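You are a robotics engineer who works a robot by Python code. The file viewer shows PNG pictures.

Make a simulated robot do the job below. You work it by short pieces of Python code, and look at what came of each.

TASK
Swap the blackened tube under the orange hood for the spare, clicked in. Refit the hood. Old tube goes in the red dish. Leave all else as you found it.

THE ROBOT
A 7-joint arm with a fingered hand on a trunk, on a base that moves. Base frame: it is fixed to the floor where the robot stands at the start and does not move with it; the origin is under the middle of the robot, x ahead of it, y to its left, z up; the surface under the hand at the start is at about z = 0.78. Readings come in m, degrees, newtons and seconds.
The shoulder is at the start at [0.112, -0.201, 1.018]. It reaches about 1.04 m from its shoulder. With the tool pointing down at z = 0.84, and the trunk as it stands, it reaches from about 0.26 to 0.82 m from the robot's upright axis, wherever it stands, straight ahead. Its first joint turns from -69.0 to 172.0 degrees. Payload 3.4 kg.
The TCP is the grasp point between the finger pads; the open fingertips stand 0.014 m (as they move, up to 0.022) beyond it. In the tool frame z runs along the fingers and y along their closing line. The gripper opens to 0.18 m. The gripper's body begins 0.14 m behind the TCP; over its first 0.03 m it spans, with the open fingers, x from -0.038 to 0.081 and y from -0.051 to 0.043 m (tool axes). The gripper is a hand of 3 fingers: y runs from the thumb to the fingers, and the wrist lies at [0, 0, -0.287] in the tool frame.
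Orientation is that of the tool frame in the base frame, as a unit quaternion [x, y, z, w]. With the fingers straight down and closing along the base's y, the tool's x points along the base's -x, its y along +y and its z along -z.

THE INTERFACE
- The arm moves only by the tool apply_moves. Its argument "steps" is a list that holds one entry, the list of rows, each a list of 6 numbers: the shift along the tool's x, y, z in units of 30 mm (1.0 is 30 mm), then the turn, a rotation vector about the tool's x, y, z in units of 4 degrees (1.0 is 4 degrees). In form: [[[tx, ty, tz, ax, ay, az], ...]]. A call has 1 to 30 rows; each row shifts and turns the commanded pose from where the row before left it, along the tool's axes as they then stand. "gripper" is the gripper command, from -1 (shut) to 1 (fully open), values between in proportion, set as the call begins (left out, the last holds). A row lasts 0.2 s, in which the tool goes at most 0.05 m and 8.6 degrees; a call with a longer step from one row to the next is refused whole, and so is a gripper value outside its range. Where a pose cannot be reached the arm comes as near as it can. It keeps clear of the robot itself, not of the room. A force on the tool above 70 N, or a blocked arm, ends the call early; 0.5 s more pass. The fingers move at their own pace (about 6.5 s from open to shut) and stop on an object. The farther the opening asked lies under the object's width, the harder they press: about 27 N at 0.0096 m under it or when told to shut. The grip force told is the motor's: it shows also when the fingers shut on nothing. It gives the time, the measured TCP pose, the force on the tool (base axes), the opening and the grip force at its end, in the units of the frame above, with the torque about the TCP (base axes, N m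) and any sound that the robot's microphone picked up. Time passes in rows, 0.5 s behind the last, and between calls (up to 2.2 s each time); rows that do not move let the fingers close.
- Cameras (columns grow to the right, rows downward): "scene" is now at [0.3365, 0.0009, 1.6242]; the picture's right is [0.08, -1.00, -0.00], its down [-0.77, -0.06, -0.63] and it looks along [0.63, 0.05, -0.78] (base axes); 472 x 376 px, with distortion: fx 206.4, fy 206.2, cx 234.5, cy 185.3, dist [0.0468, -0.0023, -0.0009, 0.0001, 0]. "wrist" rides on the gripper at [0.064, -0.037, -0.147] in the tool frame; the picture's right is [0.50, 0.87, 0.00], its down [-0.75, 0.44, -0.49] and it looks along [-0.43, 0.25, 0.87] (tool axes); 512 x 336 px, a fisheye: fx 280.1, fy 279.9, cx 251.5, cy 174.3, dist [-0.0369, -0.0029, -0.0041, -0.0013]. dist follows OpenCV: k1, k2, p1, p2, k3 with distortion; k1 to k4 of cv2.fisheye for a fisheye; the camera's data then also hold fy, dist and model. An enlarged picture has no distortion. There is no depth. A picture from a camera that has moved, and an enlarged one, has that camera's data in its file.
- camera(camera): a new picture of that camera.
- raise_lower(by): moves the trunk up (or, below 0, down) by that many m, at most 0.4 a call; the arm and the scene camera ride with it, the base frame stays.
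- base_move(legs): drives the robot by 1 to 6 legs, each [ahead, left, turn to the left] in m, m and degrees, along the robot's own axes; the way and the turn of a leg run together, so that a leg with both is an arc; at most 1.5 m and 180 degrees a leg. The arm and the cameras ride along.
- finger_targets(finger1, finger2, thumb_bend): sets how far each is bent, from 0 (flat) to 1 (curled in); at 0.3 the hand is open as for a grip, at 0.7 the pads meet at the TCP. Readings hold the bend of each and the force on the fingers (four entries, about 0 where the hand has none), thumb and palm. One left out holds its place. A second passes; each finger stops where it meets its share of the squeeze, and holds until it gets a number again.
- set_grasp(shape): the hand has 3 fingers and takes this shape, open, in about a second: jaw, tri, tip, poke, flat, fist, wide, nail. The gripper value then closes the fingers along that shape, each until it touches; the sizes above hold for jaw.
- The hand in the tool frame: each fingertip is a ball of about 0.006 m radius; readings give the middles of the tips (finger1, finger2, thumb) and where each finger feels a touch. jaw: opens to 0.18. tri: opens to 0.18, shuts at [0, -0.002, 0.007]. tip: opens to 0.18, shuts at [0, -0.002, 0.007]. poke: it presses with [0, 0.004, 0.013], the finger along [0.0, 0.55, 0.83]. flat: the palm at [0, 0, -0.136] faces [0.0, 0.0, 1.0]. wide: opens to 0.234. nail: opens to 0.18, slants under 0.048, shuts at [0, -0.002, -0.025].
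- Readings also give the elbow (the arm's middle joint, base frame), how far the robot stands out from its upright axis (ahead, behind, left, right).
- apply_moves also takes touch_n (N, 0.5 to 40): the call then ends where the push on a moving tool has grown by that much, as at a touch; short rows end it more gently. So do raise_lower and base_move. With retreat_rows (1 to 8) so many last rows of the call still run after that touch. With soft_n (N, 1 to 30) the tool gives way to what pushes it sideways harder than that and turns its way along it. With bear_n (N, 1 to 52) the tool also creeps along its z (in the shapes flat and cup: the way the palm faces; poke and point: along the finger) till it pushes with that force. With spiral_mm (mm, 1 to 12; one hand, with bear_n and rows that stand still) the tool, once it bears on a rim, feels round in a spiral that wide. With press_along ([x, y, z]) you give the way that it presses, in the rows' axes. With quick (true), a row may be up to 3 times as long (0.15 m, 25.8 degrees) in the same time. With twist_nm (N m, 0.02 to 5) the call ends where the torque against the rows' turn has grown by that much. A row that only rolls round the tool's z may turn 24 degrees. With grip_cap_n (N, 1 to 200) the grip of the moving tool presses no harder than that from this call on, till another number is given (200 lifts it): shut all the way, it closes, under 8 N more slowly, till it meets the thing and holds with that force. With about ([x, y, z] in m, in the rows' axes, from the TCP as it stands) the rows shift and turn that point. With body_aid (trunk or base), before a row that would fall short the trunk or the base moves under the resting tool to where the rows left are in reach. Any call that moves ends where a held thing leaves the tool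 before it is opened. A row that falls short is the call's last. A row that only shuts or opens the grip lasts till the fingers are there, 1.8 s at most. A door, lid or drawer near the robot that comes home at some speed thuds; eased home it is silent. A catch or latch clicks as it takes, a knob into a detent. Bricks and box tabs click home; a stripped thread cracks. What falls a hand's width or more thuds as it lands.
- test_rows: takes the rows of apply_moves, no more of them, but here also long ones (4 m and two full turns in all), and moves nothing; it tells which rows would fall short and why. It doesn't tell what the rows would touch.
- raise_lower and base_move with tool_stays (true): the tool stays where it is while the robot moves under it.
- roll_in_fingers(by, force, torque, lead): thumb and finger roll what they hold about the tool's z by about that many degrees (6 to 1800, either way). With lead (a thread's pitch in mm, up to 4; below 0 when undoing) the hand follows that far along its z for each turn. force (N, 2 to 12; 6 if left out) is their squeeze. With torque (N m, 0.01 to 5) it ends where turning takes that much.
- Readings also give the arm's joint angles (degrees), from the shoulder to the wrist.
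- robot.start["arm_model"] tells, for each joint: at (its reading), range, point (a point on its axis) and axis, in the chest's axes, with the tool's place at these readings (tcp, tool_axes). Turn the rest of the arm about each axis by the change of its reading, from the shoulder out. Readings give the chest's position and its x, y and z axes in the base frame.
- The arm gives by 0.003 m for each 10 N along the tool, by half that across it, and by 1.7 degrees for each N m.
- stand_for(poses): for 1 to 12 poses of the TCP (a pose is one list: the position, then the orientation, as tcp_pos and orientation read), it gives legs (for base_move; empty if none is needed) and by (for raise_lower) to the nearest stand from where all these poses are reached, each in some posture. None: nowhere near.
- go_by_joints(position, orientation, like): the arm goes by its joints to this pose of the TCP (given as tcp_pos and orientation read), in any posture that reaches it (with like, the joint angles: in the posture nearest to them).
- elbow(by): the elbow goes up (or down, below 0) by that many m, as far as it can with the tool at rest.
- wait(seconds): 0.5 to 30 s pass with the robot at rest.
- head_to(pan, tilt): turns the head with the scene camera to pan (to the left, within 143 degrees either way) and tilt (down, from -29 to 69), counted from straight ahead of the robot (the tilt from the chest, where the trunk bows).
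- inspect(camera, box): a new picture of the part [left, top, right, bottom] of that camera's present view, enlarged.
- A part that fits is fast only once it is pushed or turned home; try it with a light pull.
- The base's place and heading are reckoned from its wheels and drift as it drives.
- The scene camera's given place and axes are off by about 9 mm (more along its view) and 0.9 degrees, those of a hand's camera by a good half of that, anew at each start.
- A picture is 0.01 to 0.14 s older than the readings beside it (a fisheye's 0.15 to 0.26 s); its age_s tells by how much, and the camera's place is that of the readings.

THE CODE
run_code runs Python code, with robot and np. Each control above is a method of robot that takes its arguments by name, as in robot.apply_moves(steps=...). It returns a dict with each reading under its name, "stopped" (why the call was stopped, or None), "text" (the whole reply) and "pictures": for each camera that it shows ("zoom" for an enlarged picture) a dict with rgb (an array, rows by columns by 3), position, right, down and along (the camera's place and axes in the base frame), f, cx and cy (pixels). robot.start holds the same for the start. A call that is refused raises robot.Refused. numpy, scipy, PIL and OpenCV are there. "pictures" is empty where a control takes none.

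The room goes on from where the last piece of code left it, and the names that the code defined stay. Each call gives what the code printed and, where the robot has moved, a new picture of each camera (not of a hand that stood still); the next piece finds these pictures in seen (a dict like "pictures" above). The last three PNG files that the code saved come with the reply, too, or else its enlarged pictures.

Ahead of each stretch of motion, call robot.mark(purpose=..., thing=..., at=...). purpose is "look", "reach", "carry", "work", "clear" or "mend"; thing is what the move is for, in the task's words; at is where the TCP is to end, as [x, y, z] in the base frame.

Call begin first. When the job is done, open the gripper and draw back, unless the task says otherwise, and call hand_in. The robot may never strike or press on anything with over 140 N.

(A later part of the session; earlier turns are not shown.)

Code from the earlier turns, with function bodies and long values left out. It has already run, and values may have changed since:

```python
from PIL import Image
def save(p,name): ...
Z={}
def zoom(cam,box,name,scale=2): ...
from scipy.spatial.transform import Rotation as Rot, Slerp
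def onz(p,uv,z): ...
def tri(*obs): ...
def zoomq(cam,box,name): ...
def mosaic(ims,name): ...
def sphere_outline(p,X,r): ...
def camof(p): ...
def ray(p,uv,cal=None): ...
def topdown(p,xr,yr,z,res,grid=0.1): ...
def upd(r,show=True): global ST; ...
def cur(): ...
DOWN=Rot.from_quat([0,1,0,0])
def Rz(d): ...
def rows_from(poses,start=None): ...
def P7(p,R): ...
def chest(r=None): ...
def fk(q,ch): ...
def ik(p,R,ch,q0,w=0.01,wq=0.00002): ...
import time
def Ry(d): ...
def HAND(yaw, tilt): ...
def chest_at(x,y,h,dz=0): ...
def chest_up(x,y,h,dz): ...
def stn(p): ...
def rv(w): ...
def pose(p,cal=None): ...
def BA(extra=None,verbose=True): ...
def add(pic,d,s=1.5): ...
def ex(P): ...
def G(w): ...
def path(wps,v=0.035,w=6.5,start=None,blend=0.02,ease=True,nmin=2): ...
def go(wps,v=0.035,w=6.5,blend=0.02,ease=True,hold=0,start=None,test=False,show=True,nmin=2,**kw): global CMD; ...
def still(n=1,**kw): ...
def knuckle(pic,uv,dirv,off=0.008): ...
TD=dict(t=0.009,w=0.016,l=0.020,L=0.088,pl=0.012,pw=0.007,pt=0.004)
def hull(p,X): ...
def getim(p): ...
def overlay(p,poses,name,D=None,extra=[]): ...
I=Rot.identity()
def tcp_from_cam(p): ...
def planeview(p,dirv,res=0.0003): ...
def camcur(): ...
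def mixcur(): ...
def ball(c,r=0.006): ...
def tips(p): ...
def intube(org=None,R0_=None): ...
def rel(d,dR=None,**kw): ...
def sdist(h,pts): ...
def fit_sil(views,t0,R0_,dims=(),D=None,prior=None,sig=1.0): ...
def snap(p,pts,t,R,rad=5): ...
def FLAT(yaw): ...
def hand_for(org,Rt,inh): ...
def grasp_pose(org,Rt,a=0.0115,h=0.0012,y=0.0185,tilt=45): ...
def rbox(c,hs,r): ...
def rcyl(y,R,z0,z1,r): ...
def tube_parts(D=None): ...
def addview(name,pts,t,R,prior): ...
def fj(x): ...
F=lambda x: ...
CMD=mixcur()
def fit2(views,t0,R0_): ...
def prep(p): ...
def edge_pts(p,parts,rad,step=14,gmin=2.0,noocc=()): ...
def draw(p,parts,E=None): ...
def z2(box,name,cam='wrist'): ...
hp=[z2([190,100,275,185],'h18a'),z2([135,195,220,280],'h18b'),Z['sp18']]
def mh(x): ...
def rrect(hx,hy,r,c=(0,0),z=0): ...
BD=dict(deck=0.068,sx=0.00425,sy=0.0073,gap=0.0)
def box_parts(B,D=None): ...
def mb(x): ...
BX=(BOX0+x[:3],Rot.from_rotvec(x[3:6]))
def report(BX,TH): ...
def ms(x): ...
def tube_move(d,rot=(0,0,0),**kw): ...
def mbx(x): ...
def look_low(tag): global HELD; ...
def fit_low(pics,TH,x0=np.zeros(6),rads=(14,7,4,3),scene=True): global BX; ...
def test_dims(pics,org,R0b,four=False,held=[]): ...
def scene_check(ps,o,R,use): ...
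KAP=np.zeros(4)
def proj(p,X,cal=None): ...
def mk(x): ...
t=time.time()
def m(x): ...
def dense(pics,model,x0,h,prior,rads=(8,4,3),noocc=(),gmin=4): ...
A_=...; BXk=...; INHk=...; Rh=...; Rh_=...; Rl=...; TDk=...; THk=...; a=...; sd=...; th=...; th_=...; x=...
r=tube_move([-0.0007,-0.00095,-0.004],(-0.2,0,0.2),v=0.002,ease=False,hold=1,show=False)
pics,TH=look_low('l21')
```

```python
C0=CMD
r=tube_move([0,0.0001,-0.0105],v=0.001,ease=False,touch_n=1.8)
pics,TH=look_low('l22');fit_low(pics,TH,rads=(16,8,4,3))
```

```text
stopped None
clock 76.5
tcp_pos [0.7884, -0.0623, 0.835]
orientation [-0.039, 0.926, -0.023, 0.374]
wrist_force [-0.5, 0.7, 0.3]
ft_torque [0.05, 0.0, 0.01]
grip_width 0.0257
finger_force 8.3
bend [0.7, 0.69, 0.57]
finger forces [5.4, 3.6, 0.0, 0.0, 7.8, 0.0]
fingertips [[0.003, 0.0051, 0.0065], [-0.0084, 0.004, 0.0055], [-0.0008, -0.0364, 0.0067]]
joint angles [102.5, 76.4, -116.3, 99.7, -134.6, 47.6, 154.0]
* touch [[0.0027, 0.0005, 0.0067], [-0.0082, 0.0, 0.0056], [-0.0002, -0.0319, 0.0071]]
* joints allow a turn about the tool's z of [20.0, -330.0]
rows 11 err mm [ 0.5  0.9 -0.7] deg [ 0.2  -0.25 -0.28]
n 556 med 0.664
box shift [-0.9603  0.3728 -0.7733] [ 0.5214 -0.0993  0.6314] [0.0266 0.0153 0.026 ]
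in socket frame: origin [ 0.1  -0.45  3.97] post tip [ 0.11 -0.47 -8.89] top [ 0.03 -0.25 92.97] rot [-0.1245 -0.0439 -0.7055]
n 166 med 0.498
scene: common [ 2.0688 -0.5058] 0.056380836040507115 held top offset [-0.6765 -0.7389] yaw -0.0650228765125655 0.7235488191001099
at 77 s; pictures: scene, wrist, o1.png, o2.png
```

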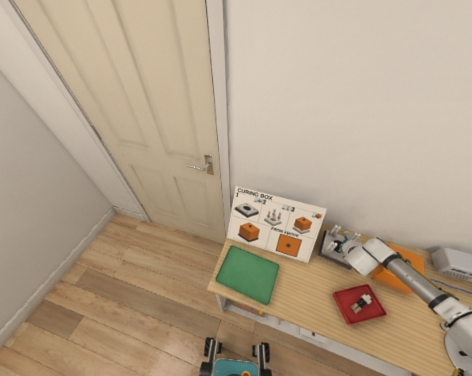

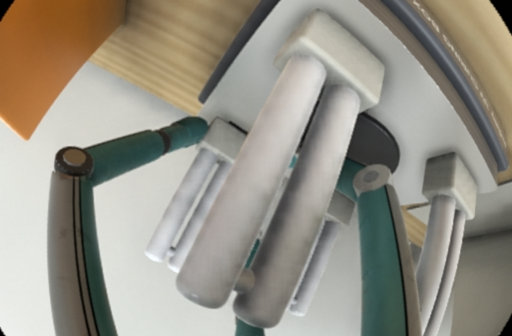

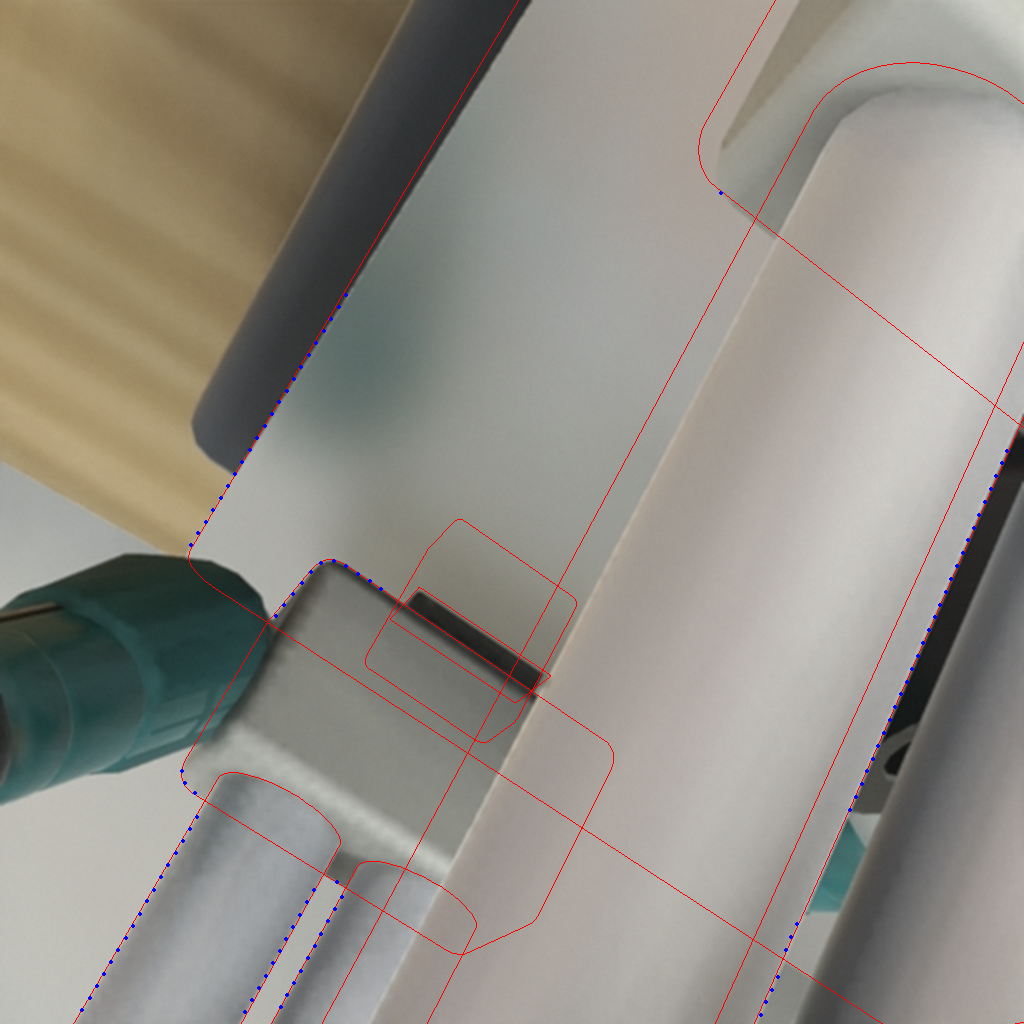

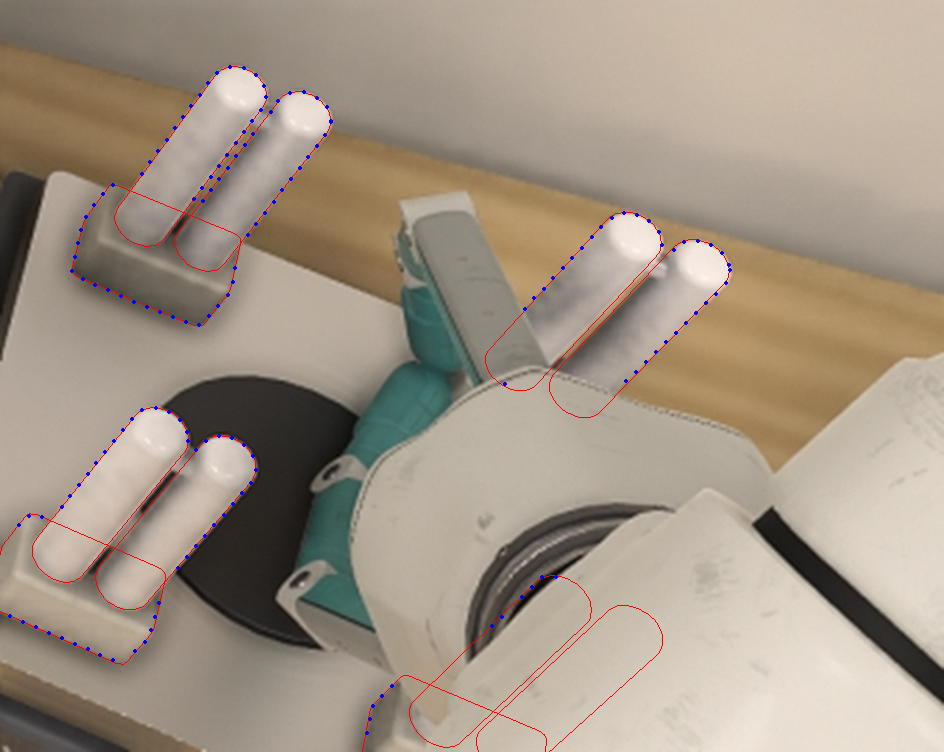

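```python
BX=(np.array([0.7507,-0.0348,0.8177]),I)
r=upd(robot.finger_targets(thumb_bend=0.583),False);print(r['finger forces'],r['mean force'])
r=tube_move([0,0,-0.007],v=0.001,ease=False,touch_n=12);print(r['text'])
p=zoom('wrist',[170,75,300,205],'in23');p=zoom('scene',[328,222,368,258],'in23s')
```

```text
[5.3, 3.2, 0.2, 0.1, 7.1, 0.0] [0.14, 1.19, 1.36]
stopped None
clock 80.1
tcp_pos [0.7889, -0.062, 0.834]
orientation [-0.038, 0.927, -0.021, 0.373]
wrist_force [-0.7, -1.3, 10.2]
ft_torque [0.12, 0.18, -0.08]
grip_width 0.0252
finger_force 18.0
bend [0.7, 0.69, 0.58]
finger forces [21.0, 4.9, 0.0, 0.0, 10.8, 0.1]
fingertips [[0.0032, 0.0035, 0.0067], [-0.006, 0.0037, 0.0081], [0.0003, -0.0363, 0.0079]]
joint angles [101.9, 76.1, -116.2, 99.2, -134.7, 47.1, 154.4]
* touch [[0.0106, 0.0072, 0.0028], [-0.004, 0.0005, 0.0082], [-0.0003, -0.0318, 0.0082]]
* joints allow a turn about the tool's z of [20.0, -330.0]
* heard snap
rows 8 err mm [1.  1.2 5.3] deg [ 0.45 -0.09 -0.31]
clock: 80.1
tcp_pos: [0.7889, -0.062, 0.834]
orientation: [-0.038, 0.927, -0.021, 0.373]
wrist_force: [-0.7, -1.3, 10.2]
ft_torque: [0.12, 0.18, -0.08]
grip_width: 0.0252
finger_force: 18.0
shape: fingers
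bend: [0.7, 0.69, 0.58]
finger forces: [21.0, 4.9, 0.0, 0.0, 10.8, 0.1]
fingertips: [[0.0032, 0.0035, 0.0067], [-0.006, 0.0037, 0.0081], [0.0003, -0.0363, 0.0079]]
touch: [[0.0106, 0.0072, 0.0028], [-0.004, 0.0005, 0.0082], [-0.0003, -0.0318, 0.0082]]
joint angles: [101.9, 76.1, -116.2, 99.2, -134.7, 47.1, 154.4]
elbow: [0.3721, -0.2978, 1.1984]
joints allow a turn about the tool's z of: [20.0, -330.0]
trunk travel left (down, up): [-0.304, 0.239]
robot x, y, heading: [0.0033, 0.1638, 22.7]
stands out: [0.659, 0.281, 0.256, 0.645]
chest position: [0.0268, 0.1687, 1.1976]
chest axes: [[0.9196, 0.3868, -0.0691], [-0.3874, 0.9219, 0.0047], [0.0655, 0.0225, 0.9976]]
head pan, tilt: [4.6, 50.7]
heard: snap
in23 {'position': array([ 0.6417, -0.1021,  0.8975]), 'right': array([-0.4073,  0.8195, -0.4031]), 'down': array([0.1767, 0.5037, 0.8456]), 'along': array([ 0.8961,  0.2732, -0.3499]), 'f': 1023.2, 'cx': 323.5, 'cy': 394.7, 'age_s': 0.166, 'rgb': (512, 512, 3), 'scale': 2}
in23s {'position': array([0.1118, 0.2083, 1.82  ]), 'right': array([ 0.4604, -0.8877, -0.0047]), 'down': array([-0.6883, -0.3536, -0.6334]), 'along': array([ 0.5606,  0.2949, -0.7738]), 'f': 2177.4, 'cx': -941.5, 'cy': -381.4, 'age_s': 0.033, 'rgb': (376, 472, 3), 'scale': 2}
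at 80 s; pictures: scene, wrist, in23.png, in23s.png
```

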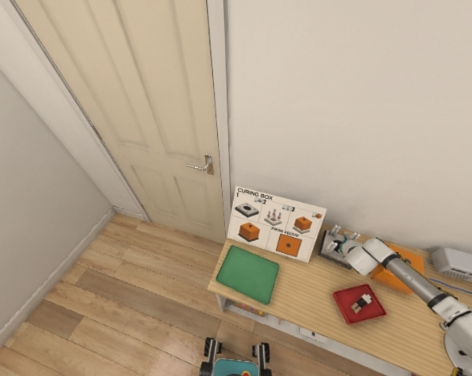

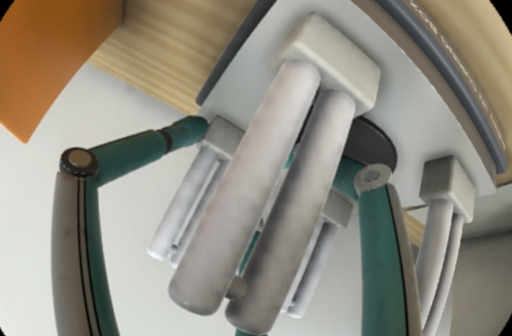

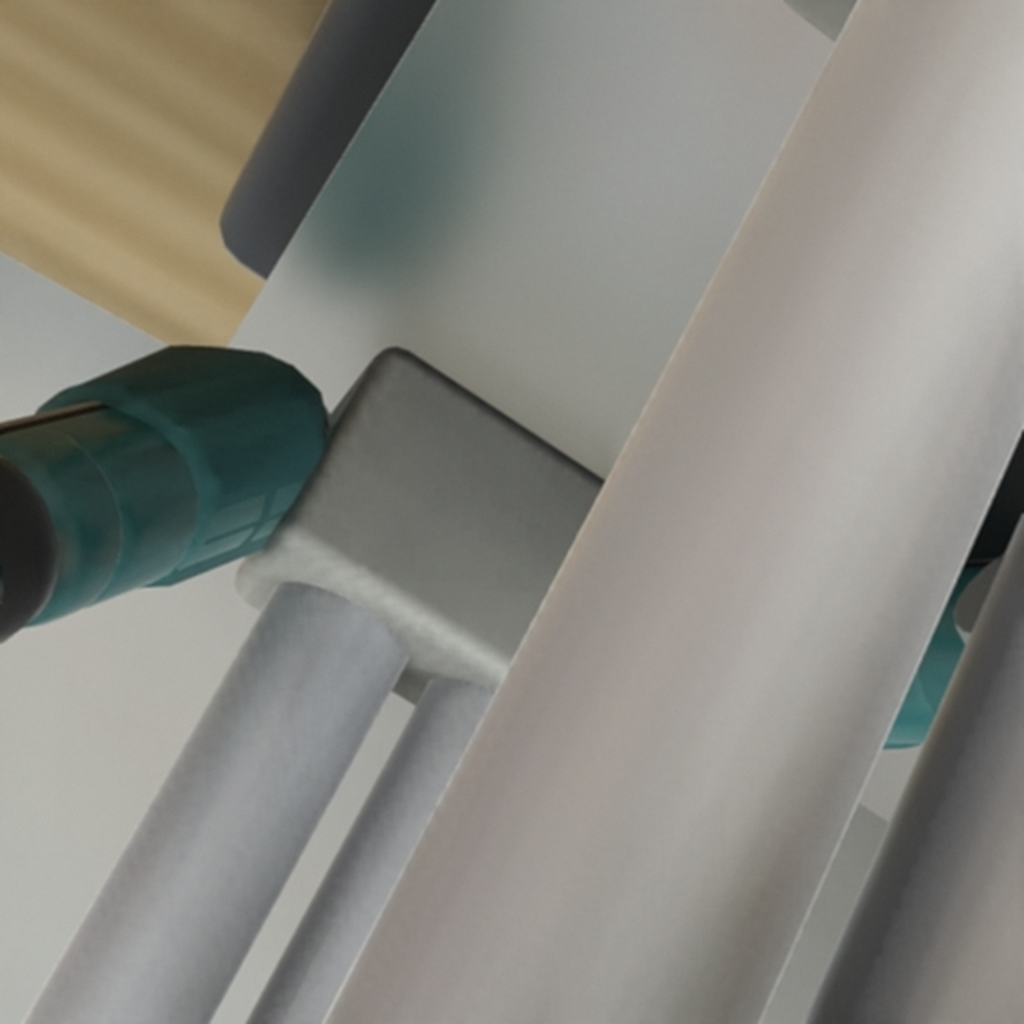

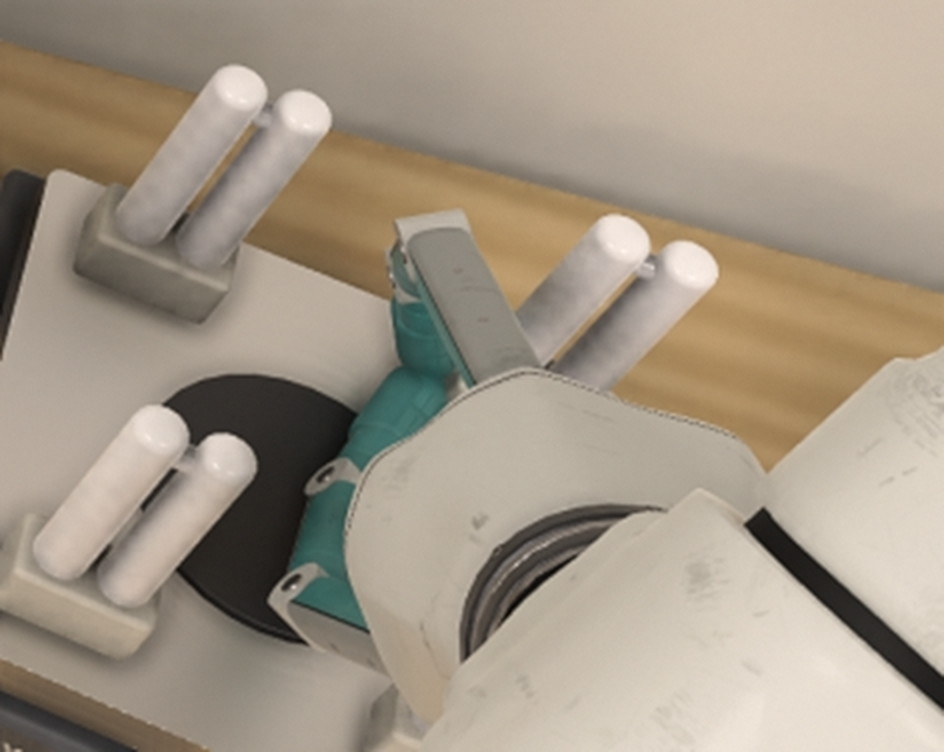

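```python
r=tube_move([0,0,0.0062],v=0.001,ease=False,touch_n=13,hold=2);print(r.get('heard'))
BP4=box_parts(dict(BD,deck=0.068),dict(TD,gr=0.00603))
def seat_check(pics,rads=(14,7,4,3)):
    def m(x):
        R=Rot.from_rotvec(x[3:6])*BX[1];Rt=Rot.from_rotvec(x[9:12])
        return [BX[0]+x[:3]+R.apply(X) for X in [BP4[0]]+BP4[2:]+[np.array([.048,-.042,0])+x[6:9]+Rt.apply(X) for X in tube_parts()[:3]]]
    x,sd,E=dense(pics,m,np.zeros(12),([1e-5]*3+[2e-4]*3)*2,[.003]*3+[.005]*3+[.0002,.0005,.004]+[.03]*3,rads=rads,noocc=(0,))
    print('box',BX[0]+x[:3],np.degrees(x[3:6]),'spare offset mm',x[6:9]*1000,'deg',np.degrees(x[9:12]));draw(pics[0],m(x),E[0]).save('o1.png');return x
pics,_=look_low('l24');seat_check(pics,rads=(24,14,7,4,3));
```

```text
stopped None
clock 82.1
tcp_pos [0.7898, -0.0633, 0.8336]
orientation [-0.04, 0.927, -0.02, 0.372]
wrist_force [1.0, -0.4, 3.4]
ft_torque [0.21, 0.14, -0.16]
grip_width 0.0255
finger_force 14.7
bend [0.7, 0.69, 0.58]
finger forces [16.0, 4.4, 0.0, 0.0, 10.0, 0.0]
fingertips [[0.0046, 0.0053, 0.0075], [-0.0062, 0.0048, 0.0083], [0.0002, -0.0349, 0.0079]]
joint angles [102.1, 76.5, -116.0, 99.5, -134.5, 47.3, 153.9]
* mean force [0.75, 0.17, 2.7]
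* touch [[0.0112, 0.0067, 0.0039], [-0.0045, 0.0019, 0.0076], [-0.0002, -0.0323, 0.008]]
* joints allow a turn about the tool's z of [20.0, -330.0]
rows 9 err mm [ 1.9 -0.1 -1.3] deg [ 0.47  0.03 -0.06]
None
n 834 med 0.446
box [ 0.75   -0.0345  0.8185] [-0.2232 -0.3341  0.0592] spare offset mm [-0.0385  0.118  -0.2257] deg [-0.1779  1.2621  0.526 ]
at 82 s; pictures: scene, wrist, o1.png
```

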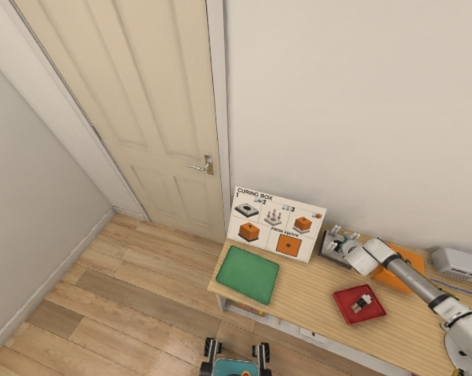

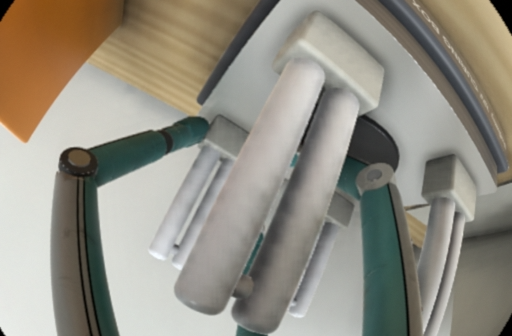

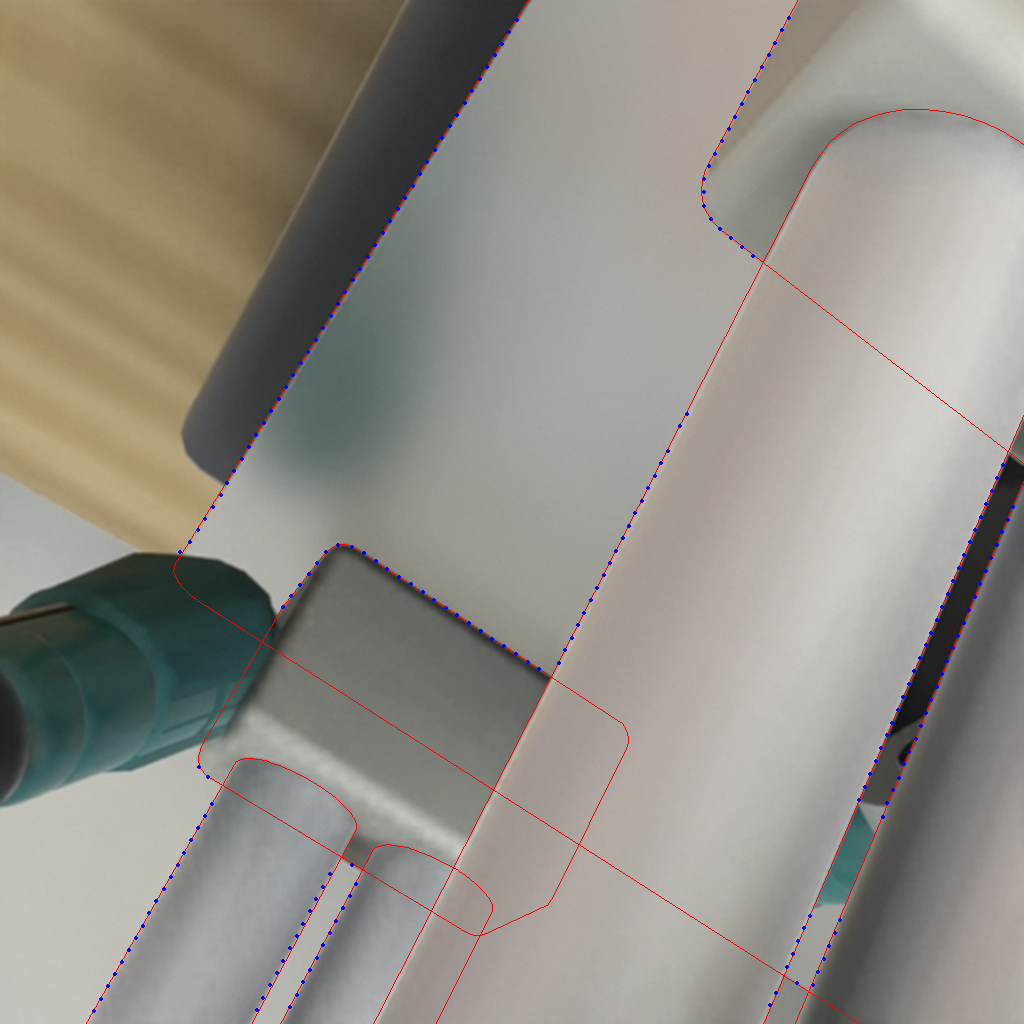

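```python
r=upd(robot.finger_targets(thumb_bend=0.556),False);print(r['stopped'],r['finger forces'],r.get('mean force'),r.get('heard'))
r=tube_move([0,0,0.004],v=0.001,ease=False,touch_n=7,hold=2);print(r.get('heard'))
pics,_=look_low('l25');seat_check(pics,rads=(24,14,7,4,3));
```

```text
None [7.2, 0.0, 0.0, 0.0, 0.0, 0.0] [1.78, 2.62, 2.81] None
stopped None
clock 85.6
tcp_pos [0.7874, -0.0616, 0.838]
orientation [-0.043, 0.926, -0.022, 0.373]
wrist_force [-1.1, 3.1, -0.5]
ft_torque [0.02, 0.01, 0.0]
grip_width 0.029
finger_force 1.9
bend [0.7, 0.7, 0.56]
finger forces [2.2, 1.0, 0.0, 0.0, 0.1, 0.0]
fingertips [[0.0075, 0.0032, 0.0051], [-0.0051, 0.0035, 0.0074], [-0.0002, -0.0403, 0.0076]]
joint angles [102.3, 76.8, -115.8, 100.1, -134.5, 47.6, 153.3]
* mean force [0.16, 2.96, -0.12]
* touch [[0.0055, -0.0006, 0.0075], [-0.0045, -0.0027, 0.0074], None]
* joints allow a turn about the tool's z of [20.0, -330.0]
rows 7 err mm [-0.5  1.6 -0.9] deg [ 0.13 -0.12  0.18]
None
n 813 med 0.415
box [ 0.7503 -0.0352  0.8181] [-0.0584 -0.2774  0.1141] spare offset mm [-0.0752  0.0733 -0.1821] deg [-0.1602  1.3683  0.2533]
at 86 s; pictures: scene, wrist, o1.png
```

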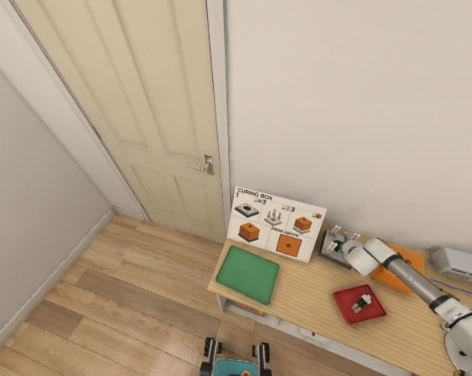

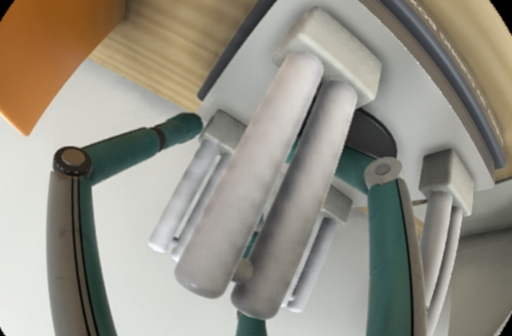

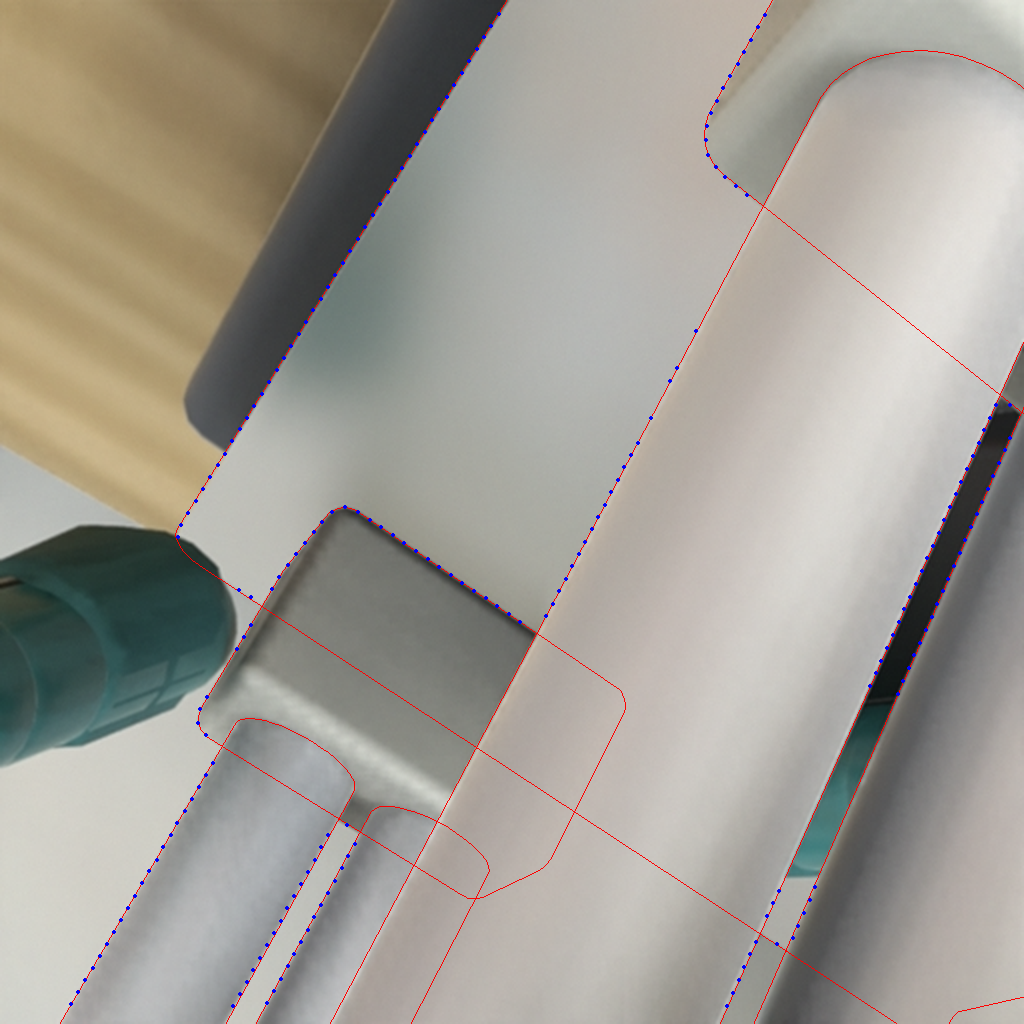

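```python
r=upd(robot.finger_targets(thumb_bend=0.576),False);print(r['stopped'],r['finger forces'],r.get('mean force'),r.get('touch'))
r=tube_move([0,0.0005,0.0035],v=0.001,ease=False,touch_n=4,hold=2);print(r.get('heard'))
pics,_=look_low('l26');seat_check(pics,rads=(24,14,7,4,3));
```

```text
None [3.7, 2.4, 0.1, 0.0, 3.1, 0.0] [-0.75, 2.28, -0.74] [[0.0064, 0.0001, 0.0068], [-0.0048, -0.0019, 0.0077], [0.0003, -0.0342, 0.0076]]
stopped stopped in row 6: the force on the tool changed by as much as was asked; the commanded pose now lies on the row's line, as far along as the tool got
clock 88.6
tcp_pos [0.7882, -0.0605, 0.8384]
orientation [-0.042, 0.928, -0.019, 0.371]
wrist_force [-0.3, 2.3, -2.4]
ft_torque [0.05, 0.08, -0.04]
grip_width 0.0266
finger_force 6.2
bend [0.7, 0.7, 0.56]
finger forces [5.1, 2.8, 0.0, 0.0, 5.3, 0.0]
fingertips [[0.0064, 0.0035, 0.0075], [-0.0063, 0.0028, 0.0067], [0.0003, -0.038, 0.0082]]
joint angles [102.3, 76.8, -115.5, 99.9, -133.7, 47.7, 152.8]
* mean force [-1.09, 3.23, -5.05]
* touch [[0.0061, -0.0003, 0.0071], [-0.0045, -0.0015, 0.0073], [-0.0002, -0.0343, 0.0086]]
* joints allow a turn about the tool's z of [20.0, -330.0]
* stopped in row 6 the force on the tool changed by as much as was asked; the commanded pose now lies on the row's line, as far along as the tool got
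rows 6 err mm [ 0.3  2.2 -4. ] deg [0.48 0.18 0.19]
None
n 834 med 0.438
box [ 0.7508 -0.0348  0.82  ] [-0.1393 -0.2767  0.0607] spare offset mm [-0.1269  0.075  -0.1685] deg [-0.1736  1.4242  0.5374]
at 89 s; pictures: scene, wrist, o1.png
```

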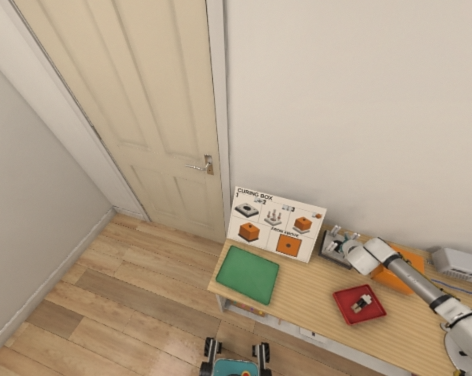

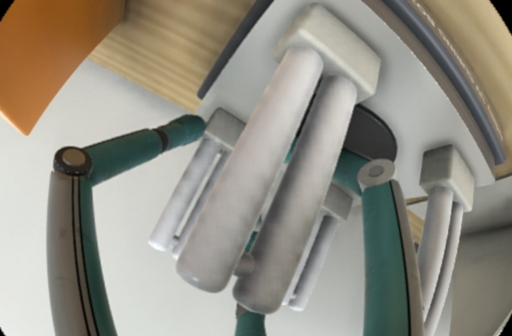

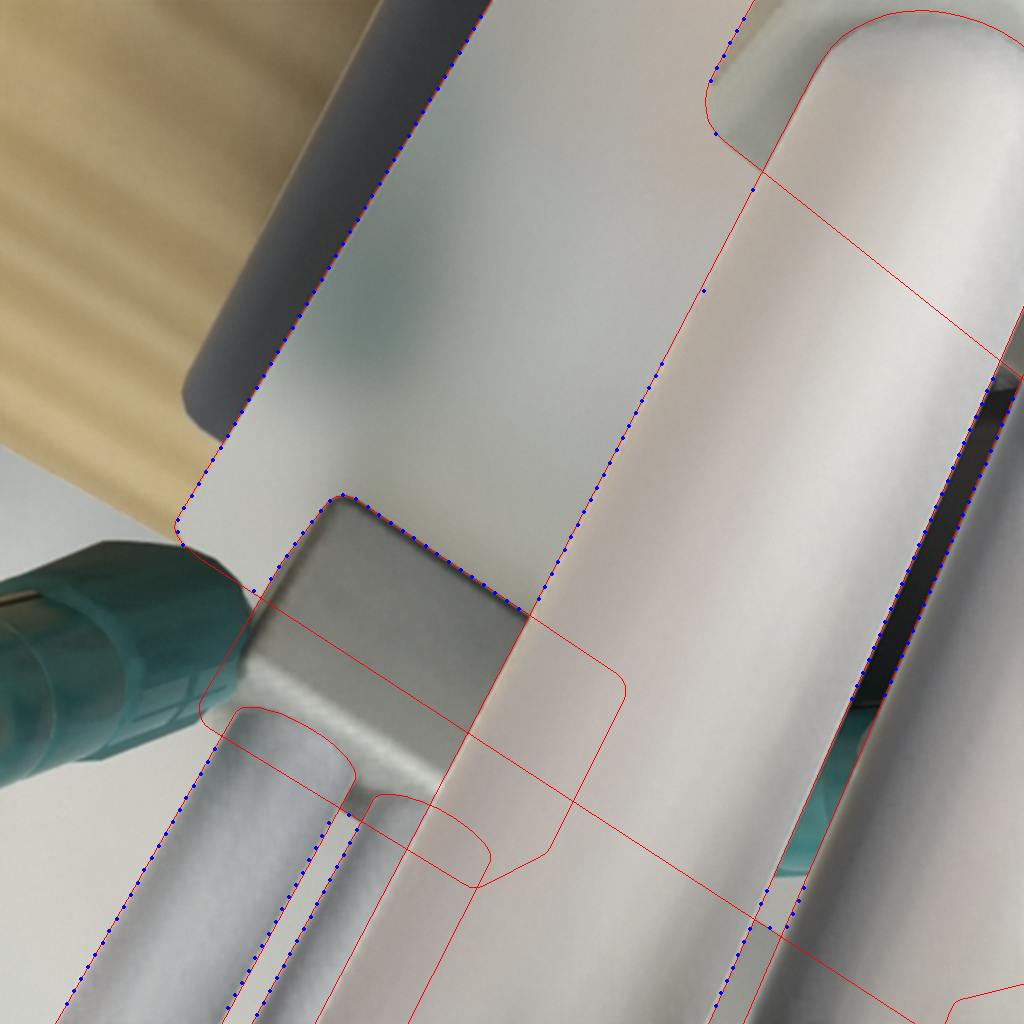

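```python
robot.mark(purpose="clear",thing="spare tube",at=[0.786,-0.058,0.945])
r=upd(robot.finger_targets(finger1=0.685,finger2=0.66,thumb_bend=0.51),False);print(r['finger forces'],r.get('heard'))
p,R=mixcur()
r=go([(p+[0,0.003,0.004],R),([0.786,p[1]+0.003,0.945],R)],start=(p,R),v=0.018,blend=0.002,show=False);print(r['stopped'],r.get('heard'),r['finger forces'])
pics=[z2([205,0,335,135],'f27a'),z2([300,0,410,170],'f27b'),z2([410,10,500,175],'f27c')];x=seat_check(pics)
robot.mark(purpose="reach",thing="orange hood",at=[0.751,-0.266,0.92])
r=go([([0.778,-0.085,0.972],Slerp([0,1],Rot.concatenate([R,DOWN]))(0.12)),([0.757,-0.225,0.982],HAND(0,5)),([0.751,-0.2662,0.96],DOWN)],start=mixcur(),v=0.028,w=5.5,blend=0.012,gripper=G(0.05),hold=1)
zoom('wrist',[150,60,360,270],'knob28');zoom('scene',[316,220,374,274],'box28');
```

```text
[0.2, 0.0, 0.1, 0.1, 0.0, 0.1] None
rows 8 err mm [-1.3  0.  -1. ] deg [0.   0.04 0.05]
None None [0.0, 0.0, 0.0, 0.0, 0.1, 0.1]
n 839 med 0.266
box [ 0.7516 -0.0347  0.8197] [-0.1063 -0.2244  0.0406] spare offset mm [0.0258 0.0897 0.0499] deg [ 0.0576 -0.1839  0.5455]
stopped None
clock 95.7
tcp_pos [0.7529, -0.2664, 0.9601]
orientation [0.0, 1.0, -0.002, 0.002]
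wrist_force [-0.4, 0.2, -0.2]
ft_torque [-0.02, 0.0, 0.04]
grip_width 0.0493
finger_force 0.1
bend [0.59, 0.59, 0.59]
finger forces [0.1, 0.0, 0.0, 0.0, 0.0, 0.1]
fingertips [[0.0274, 0.0155, 0.0072], [-0.0274, 0.0154, 0.0074], [-0.0007, -0.0304, 0.0086]]
joint angles [108.4, 72.6, -102.0, 48.0, -88.7, 93.8, 87.7]
* joints allow a turn about the tool's z of [80.0, -250.0]
rows 13 err mm [ 1.9 -0.2  0.1] deg [-0.23 -0.23  0.  ]
knob28 {'position': array([ 0.6862, -0.3044,  1.1074]), 'right': array([-0.5021,  0.8648, -0.0056]), 'down': array([0.7509, 0.4392, 0.4932]), 'along': array([ 0.4289,  0.2435, -0.8699]), 'f': 602.3, 'cx': 246.2, 'cy': 281.2, 'age_s': 0.185, 'rgb': (512, 512, 3), 'scale': 2}
box28 {'position': array([0.1164, 0.2058, 1.8197]), 'right': array([ 0.4604, -0.8877, -0.0071]), 'down': array([-0.6898, -0.3528, -0.6322]), 'along': array([ 0.5587,  0.296 , -0.7748]), 'f': 1452.7, 'cx': -527.6, 'cy': -240.0, 'age_s': 0.018, 'rgb': (376, 472, 3), 'scale': 2}
at 96 s; pictures: scene, wrist, o1.png, knob28.png, box28.png
```

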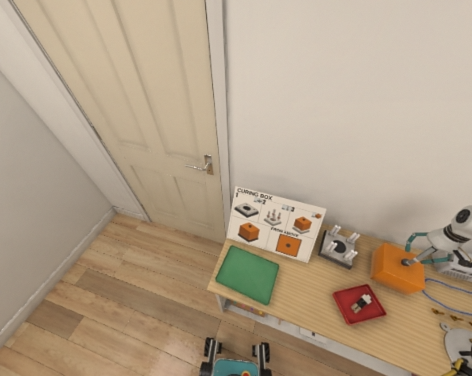

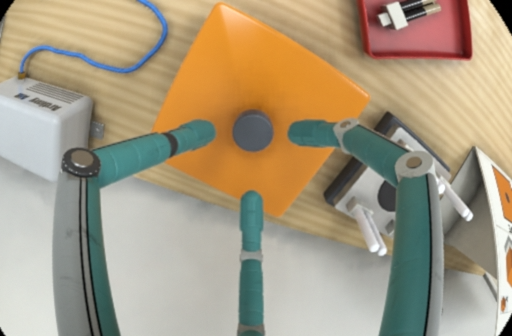

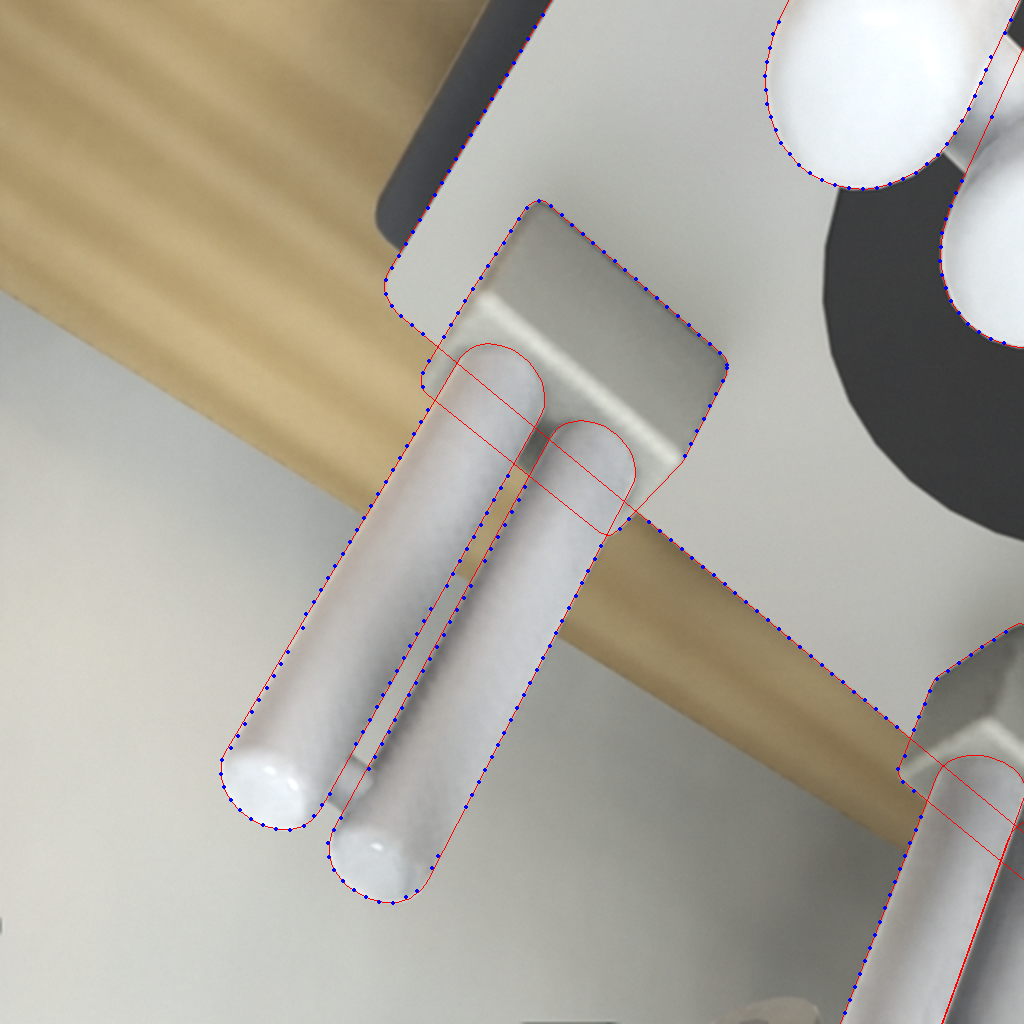

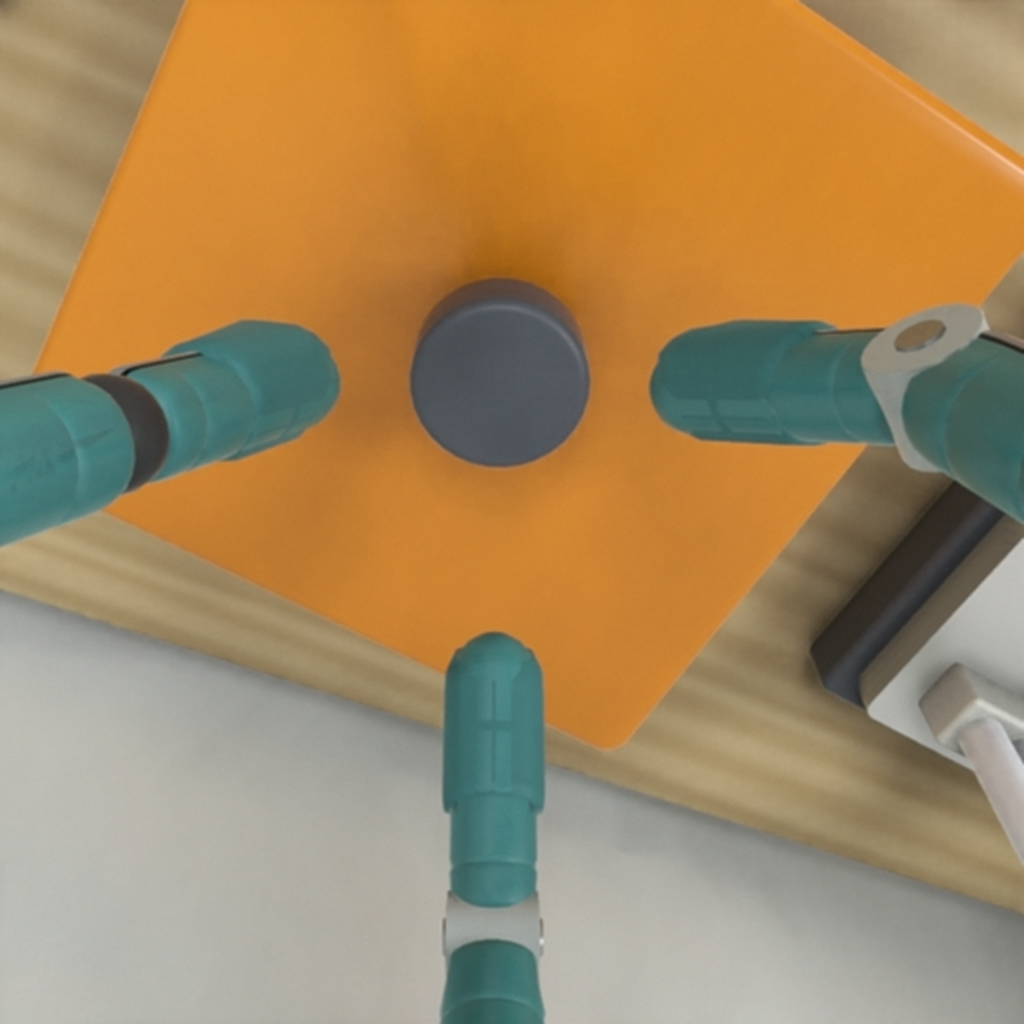

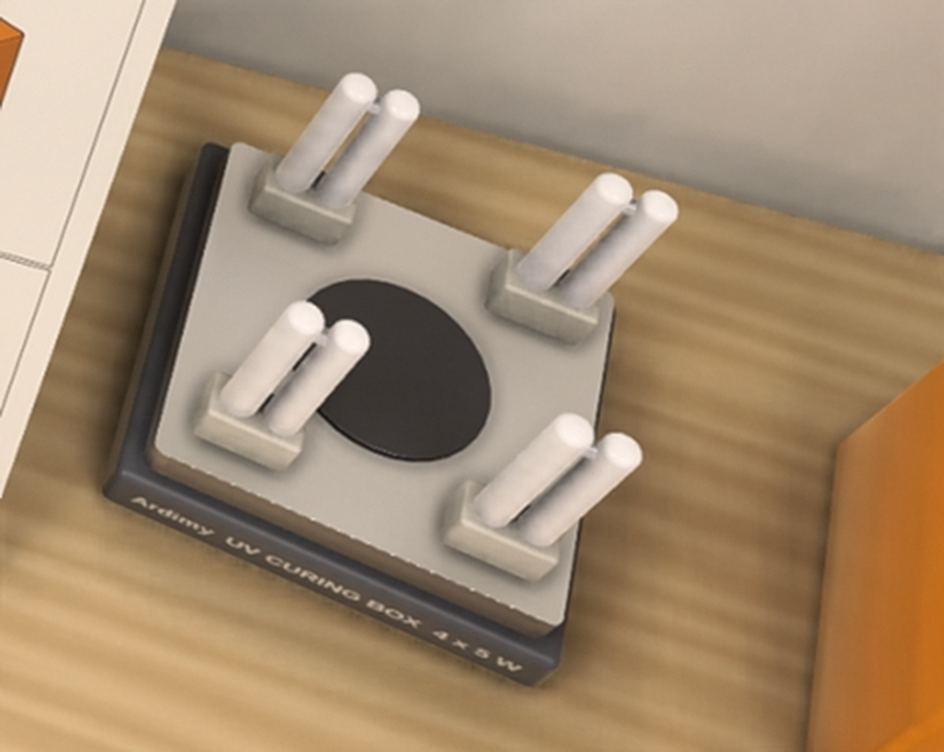

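```python
r=rel([-0.0002,0.0006,-0.042],dR=Rot.from_rotvec([0.2,0.2,0],degrees=True),v=0.018,show=False)
r=still(3,gripper=-1)
p=z2([120,0,400,260],'hood29');Z['hood_ref']['scale']=2;Z['hood_up']['scale']=2
HD=dict(h=0.0715,H=0.115,r=0.004)
def hood_parts(D=HD):
    top=rbox([0,0,D['H']-0.02],[D['h'],D['h'],0.02],D['r']);return [np.r_[top,rrect(D['h'],D['h'],D['r'])],rcyl(0,0.015,D['H']+0.012,D['H']+0.026,0.002)]
mosaic([Image.fromarray(Z[k]['rgb']) for k in ['hood_ref','hood29']]+[Image.fromarray(np.clip(128+2*(Z['hood29']['rgb'].astype(int)-Z['hood_ref']['rgb']),0,255).astype(np.uint8))],'cmp.png')
```

```text
rows 5 err mm [0.7 0.1 0.6] deg [-0.09 -0.09  0.23]
stopped None
clock 99.2
tcp_pos [0.7505, -0.2646, 0.9195]
orientation [-0.002, 1.0, 0.002, -0.001]
wrist_force [0.4, -0.9, 0.1]
ft_torque [0.01, 0.04, 0.0]
grip_width 0.0275
finger_force 18.7
bend [0.65, 0.66, 0.64]
finger forces [18.0, 16.9, 0.0, 0.1, 17.4, 0.0]
fingertips [[0.0153, 0.0095, 0.0066], [-0.0139, 0.0075, 0.0072], [0.0, -0.0179, 0.0059]]
joint angles [103.1, 73.0, -101.9, 48.2, -86.0, 89.3, 87.6]
* mean force [0.1, 0.16, 0.02]
* touch [[0.0132, 0.0082, 0.0069], [-0.0105, 0.0069, 0.0067], [-0.0004, -0.0153, 0.0066]]
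* joints allow a turn about the tool's z of [80.0, -250.0]
at 99 s; pictures: scene, wrist, cmp.png
```

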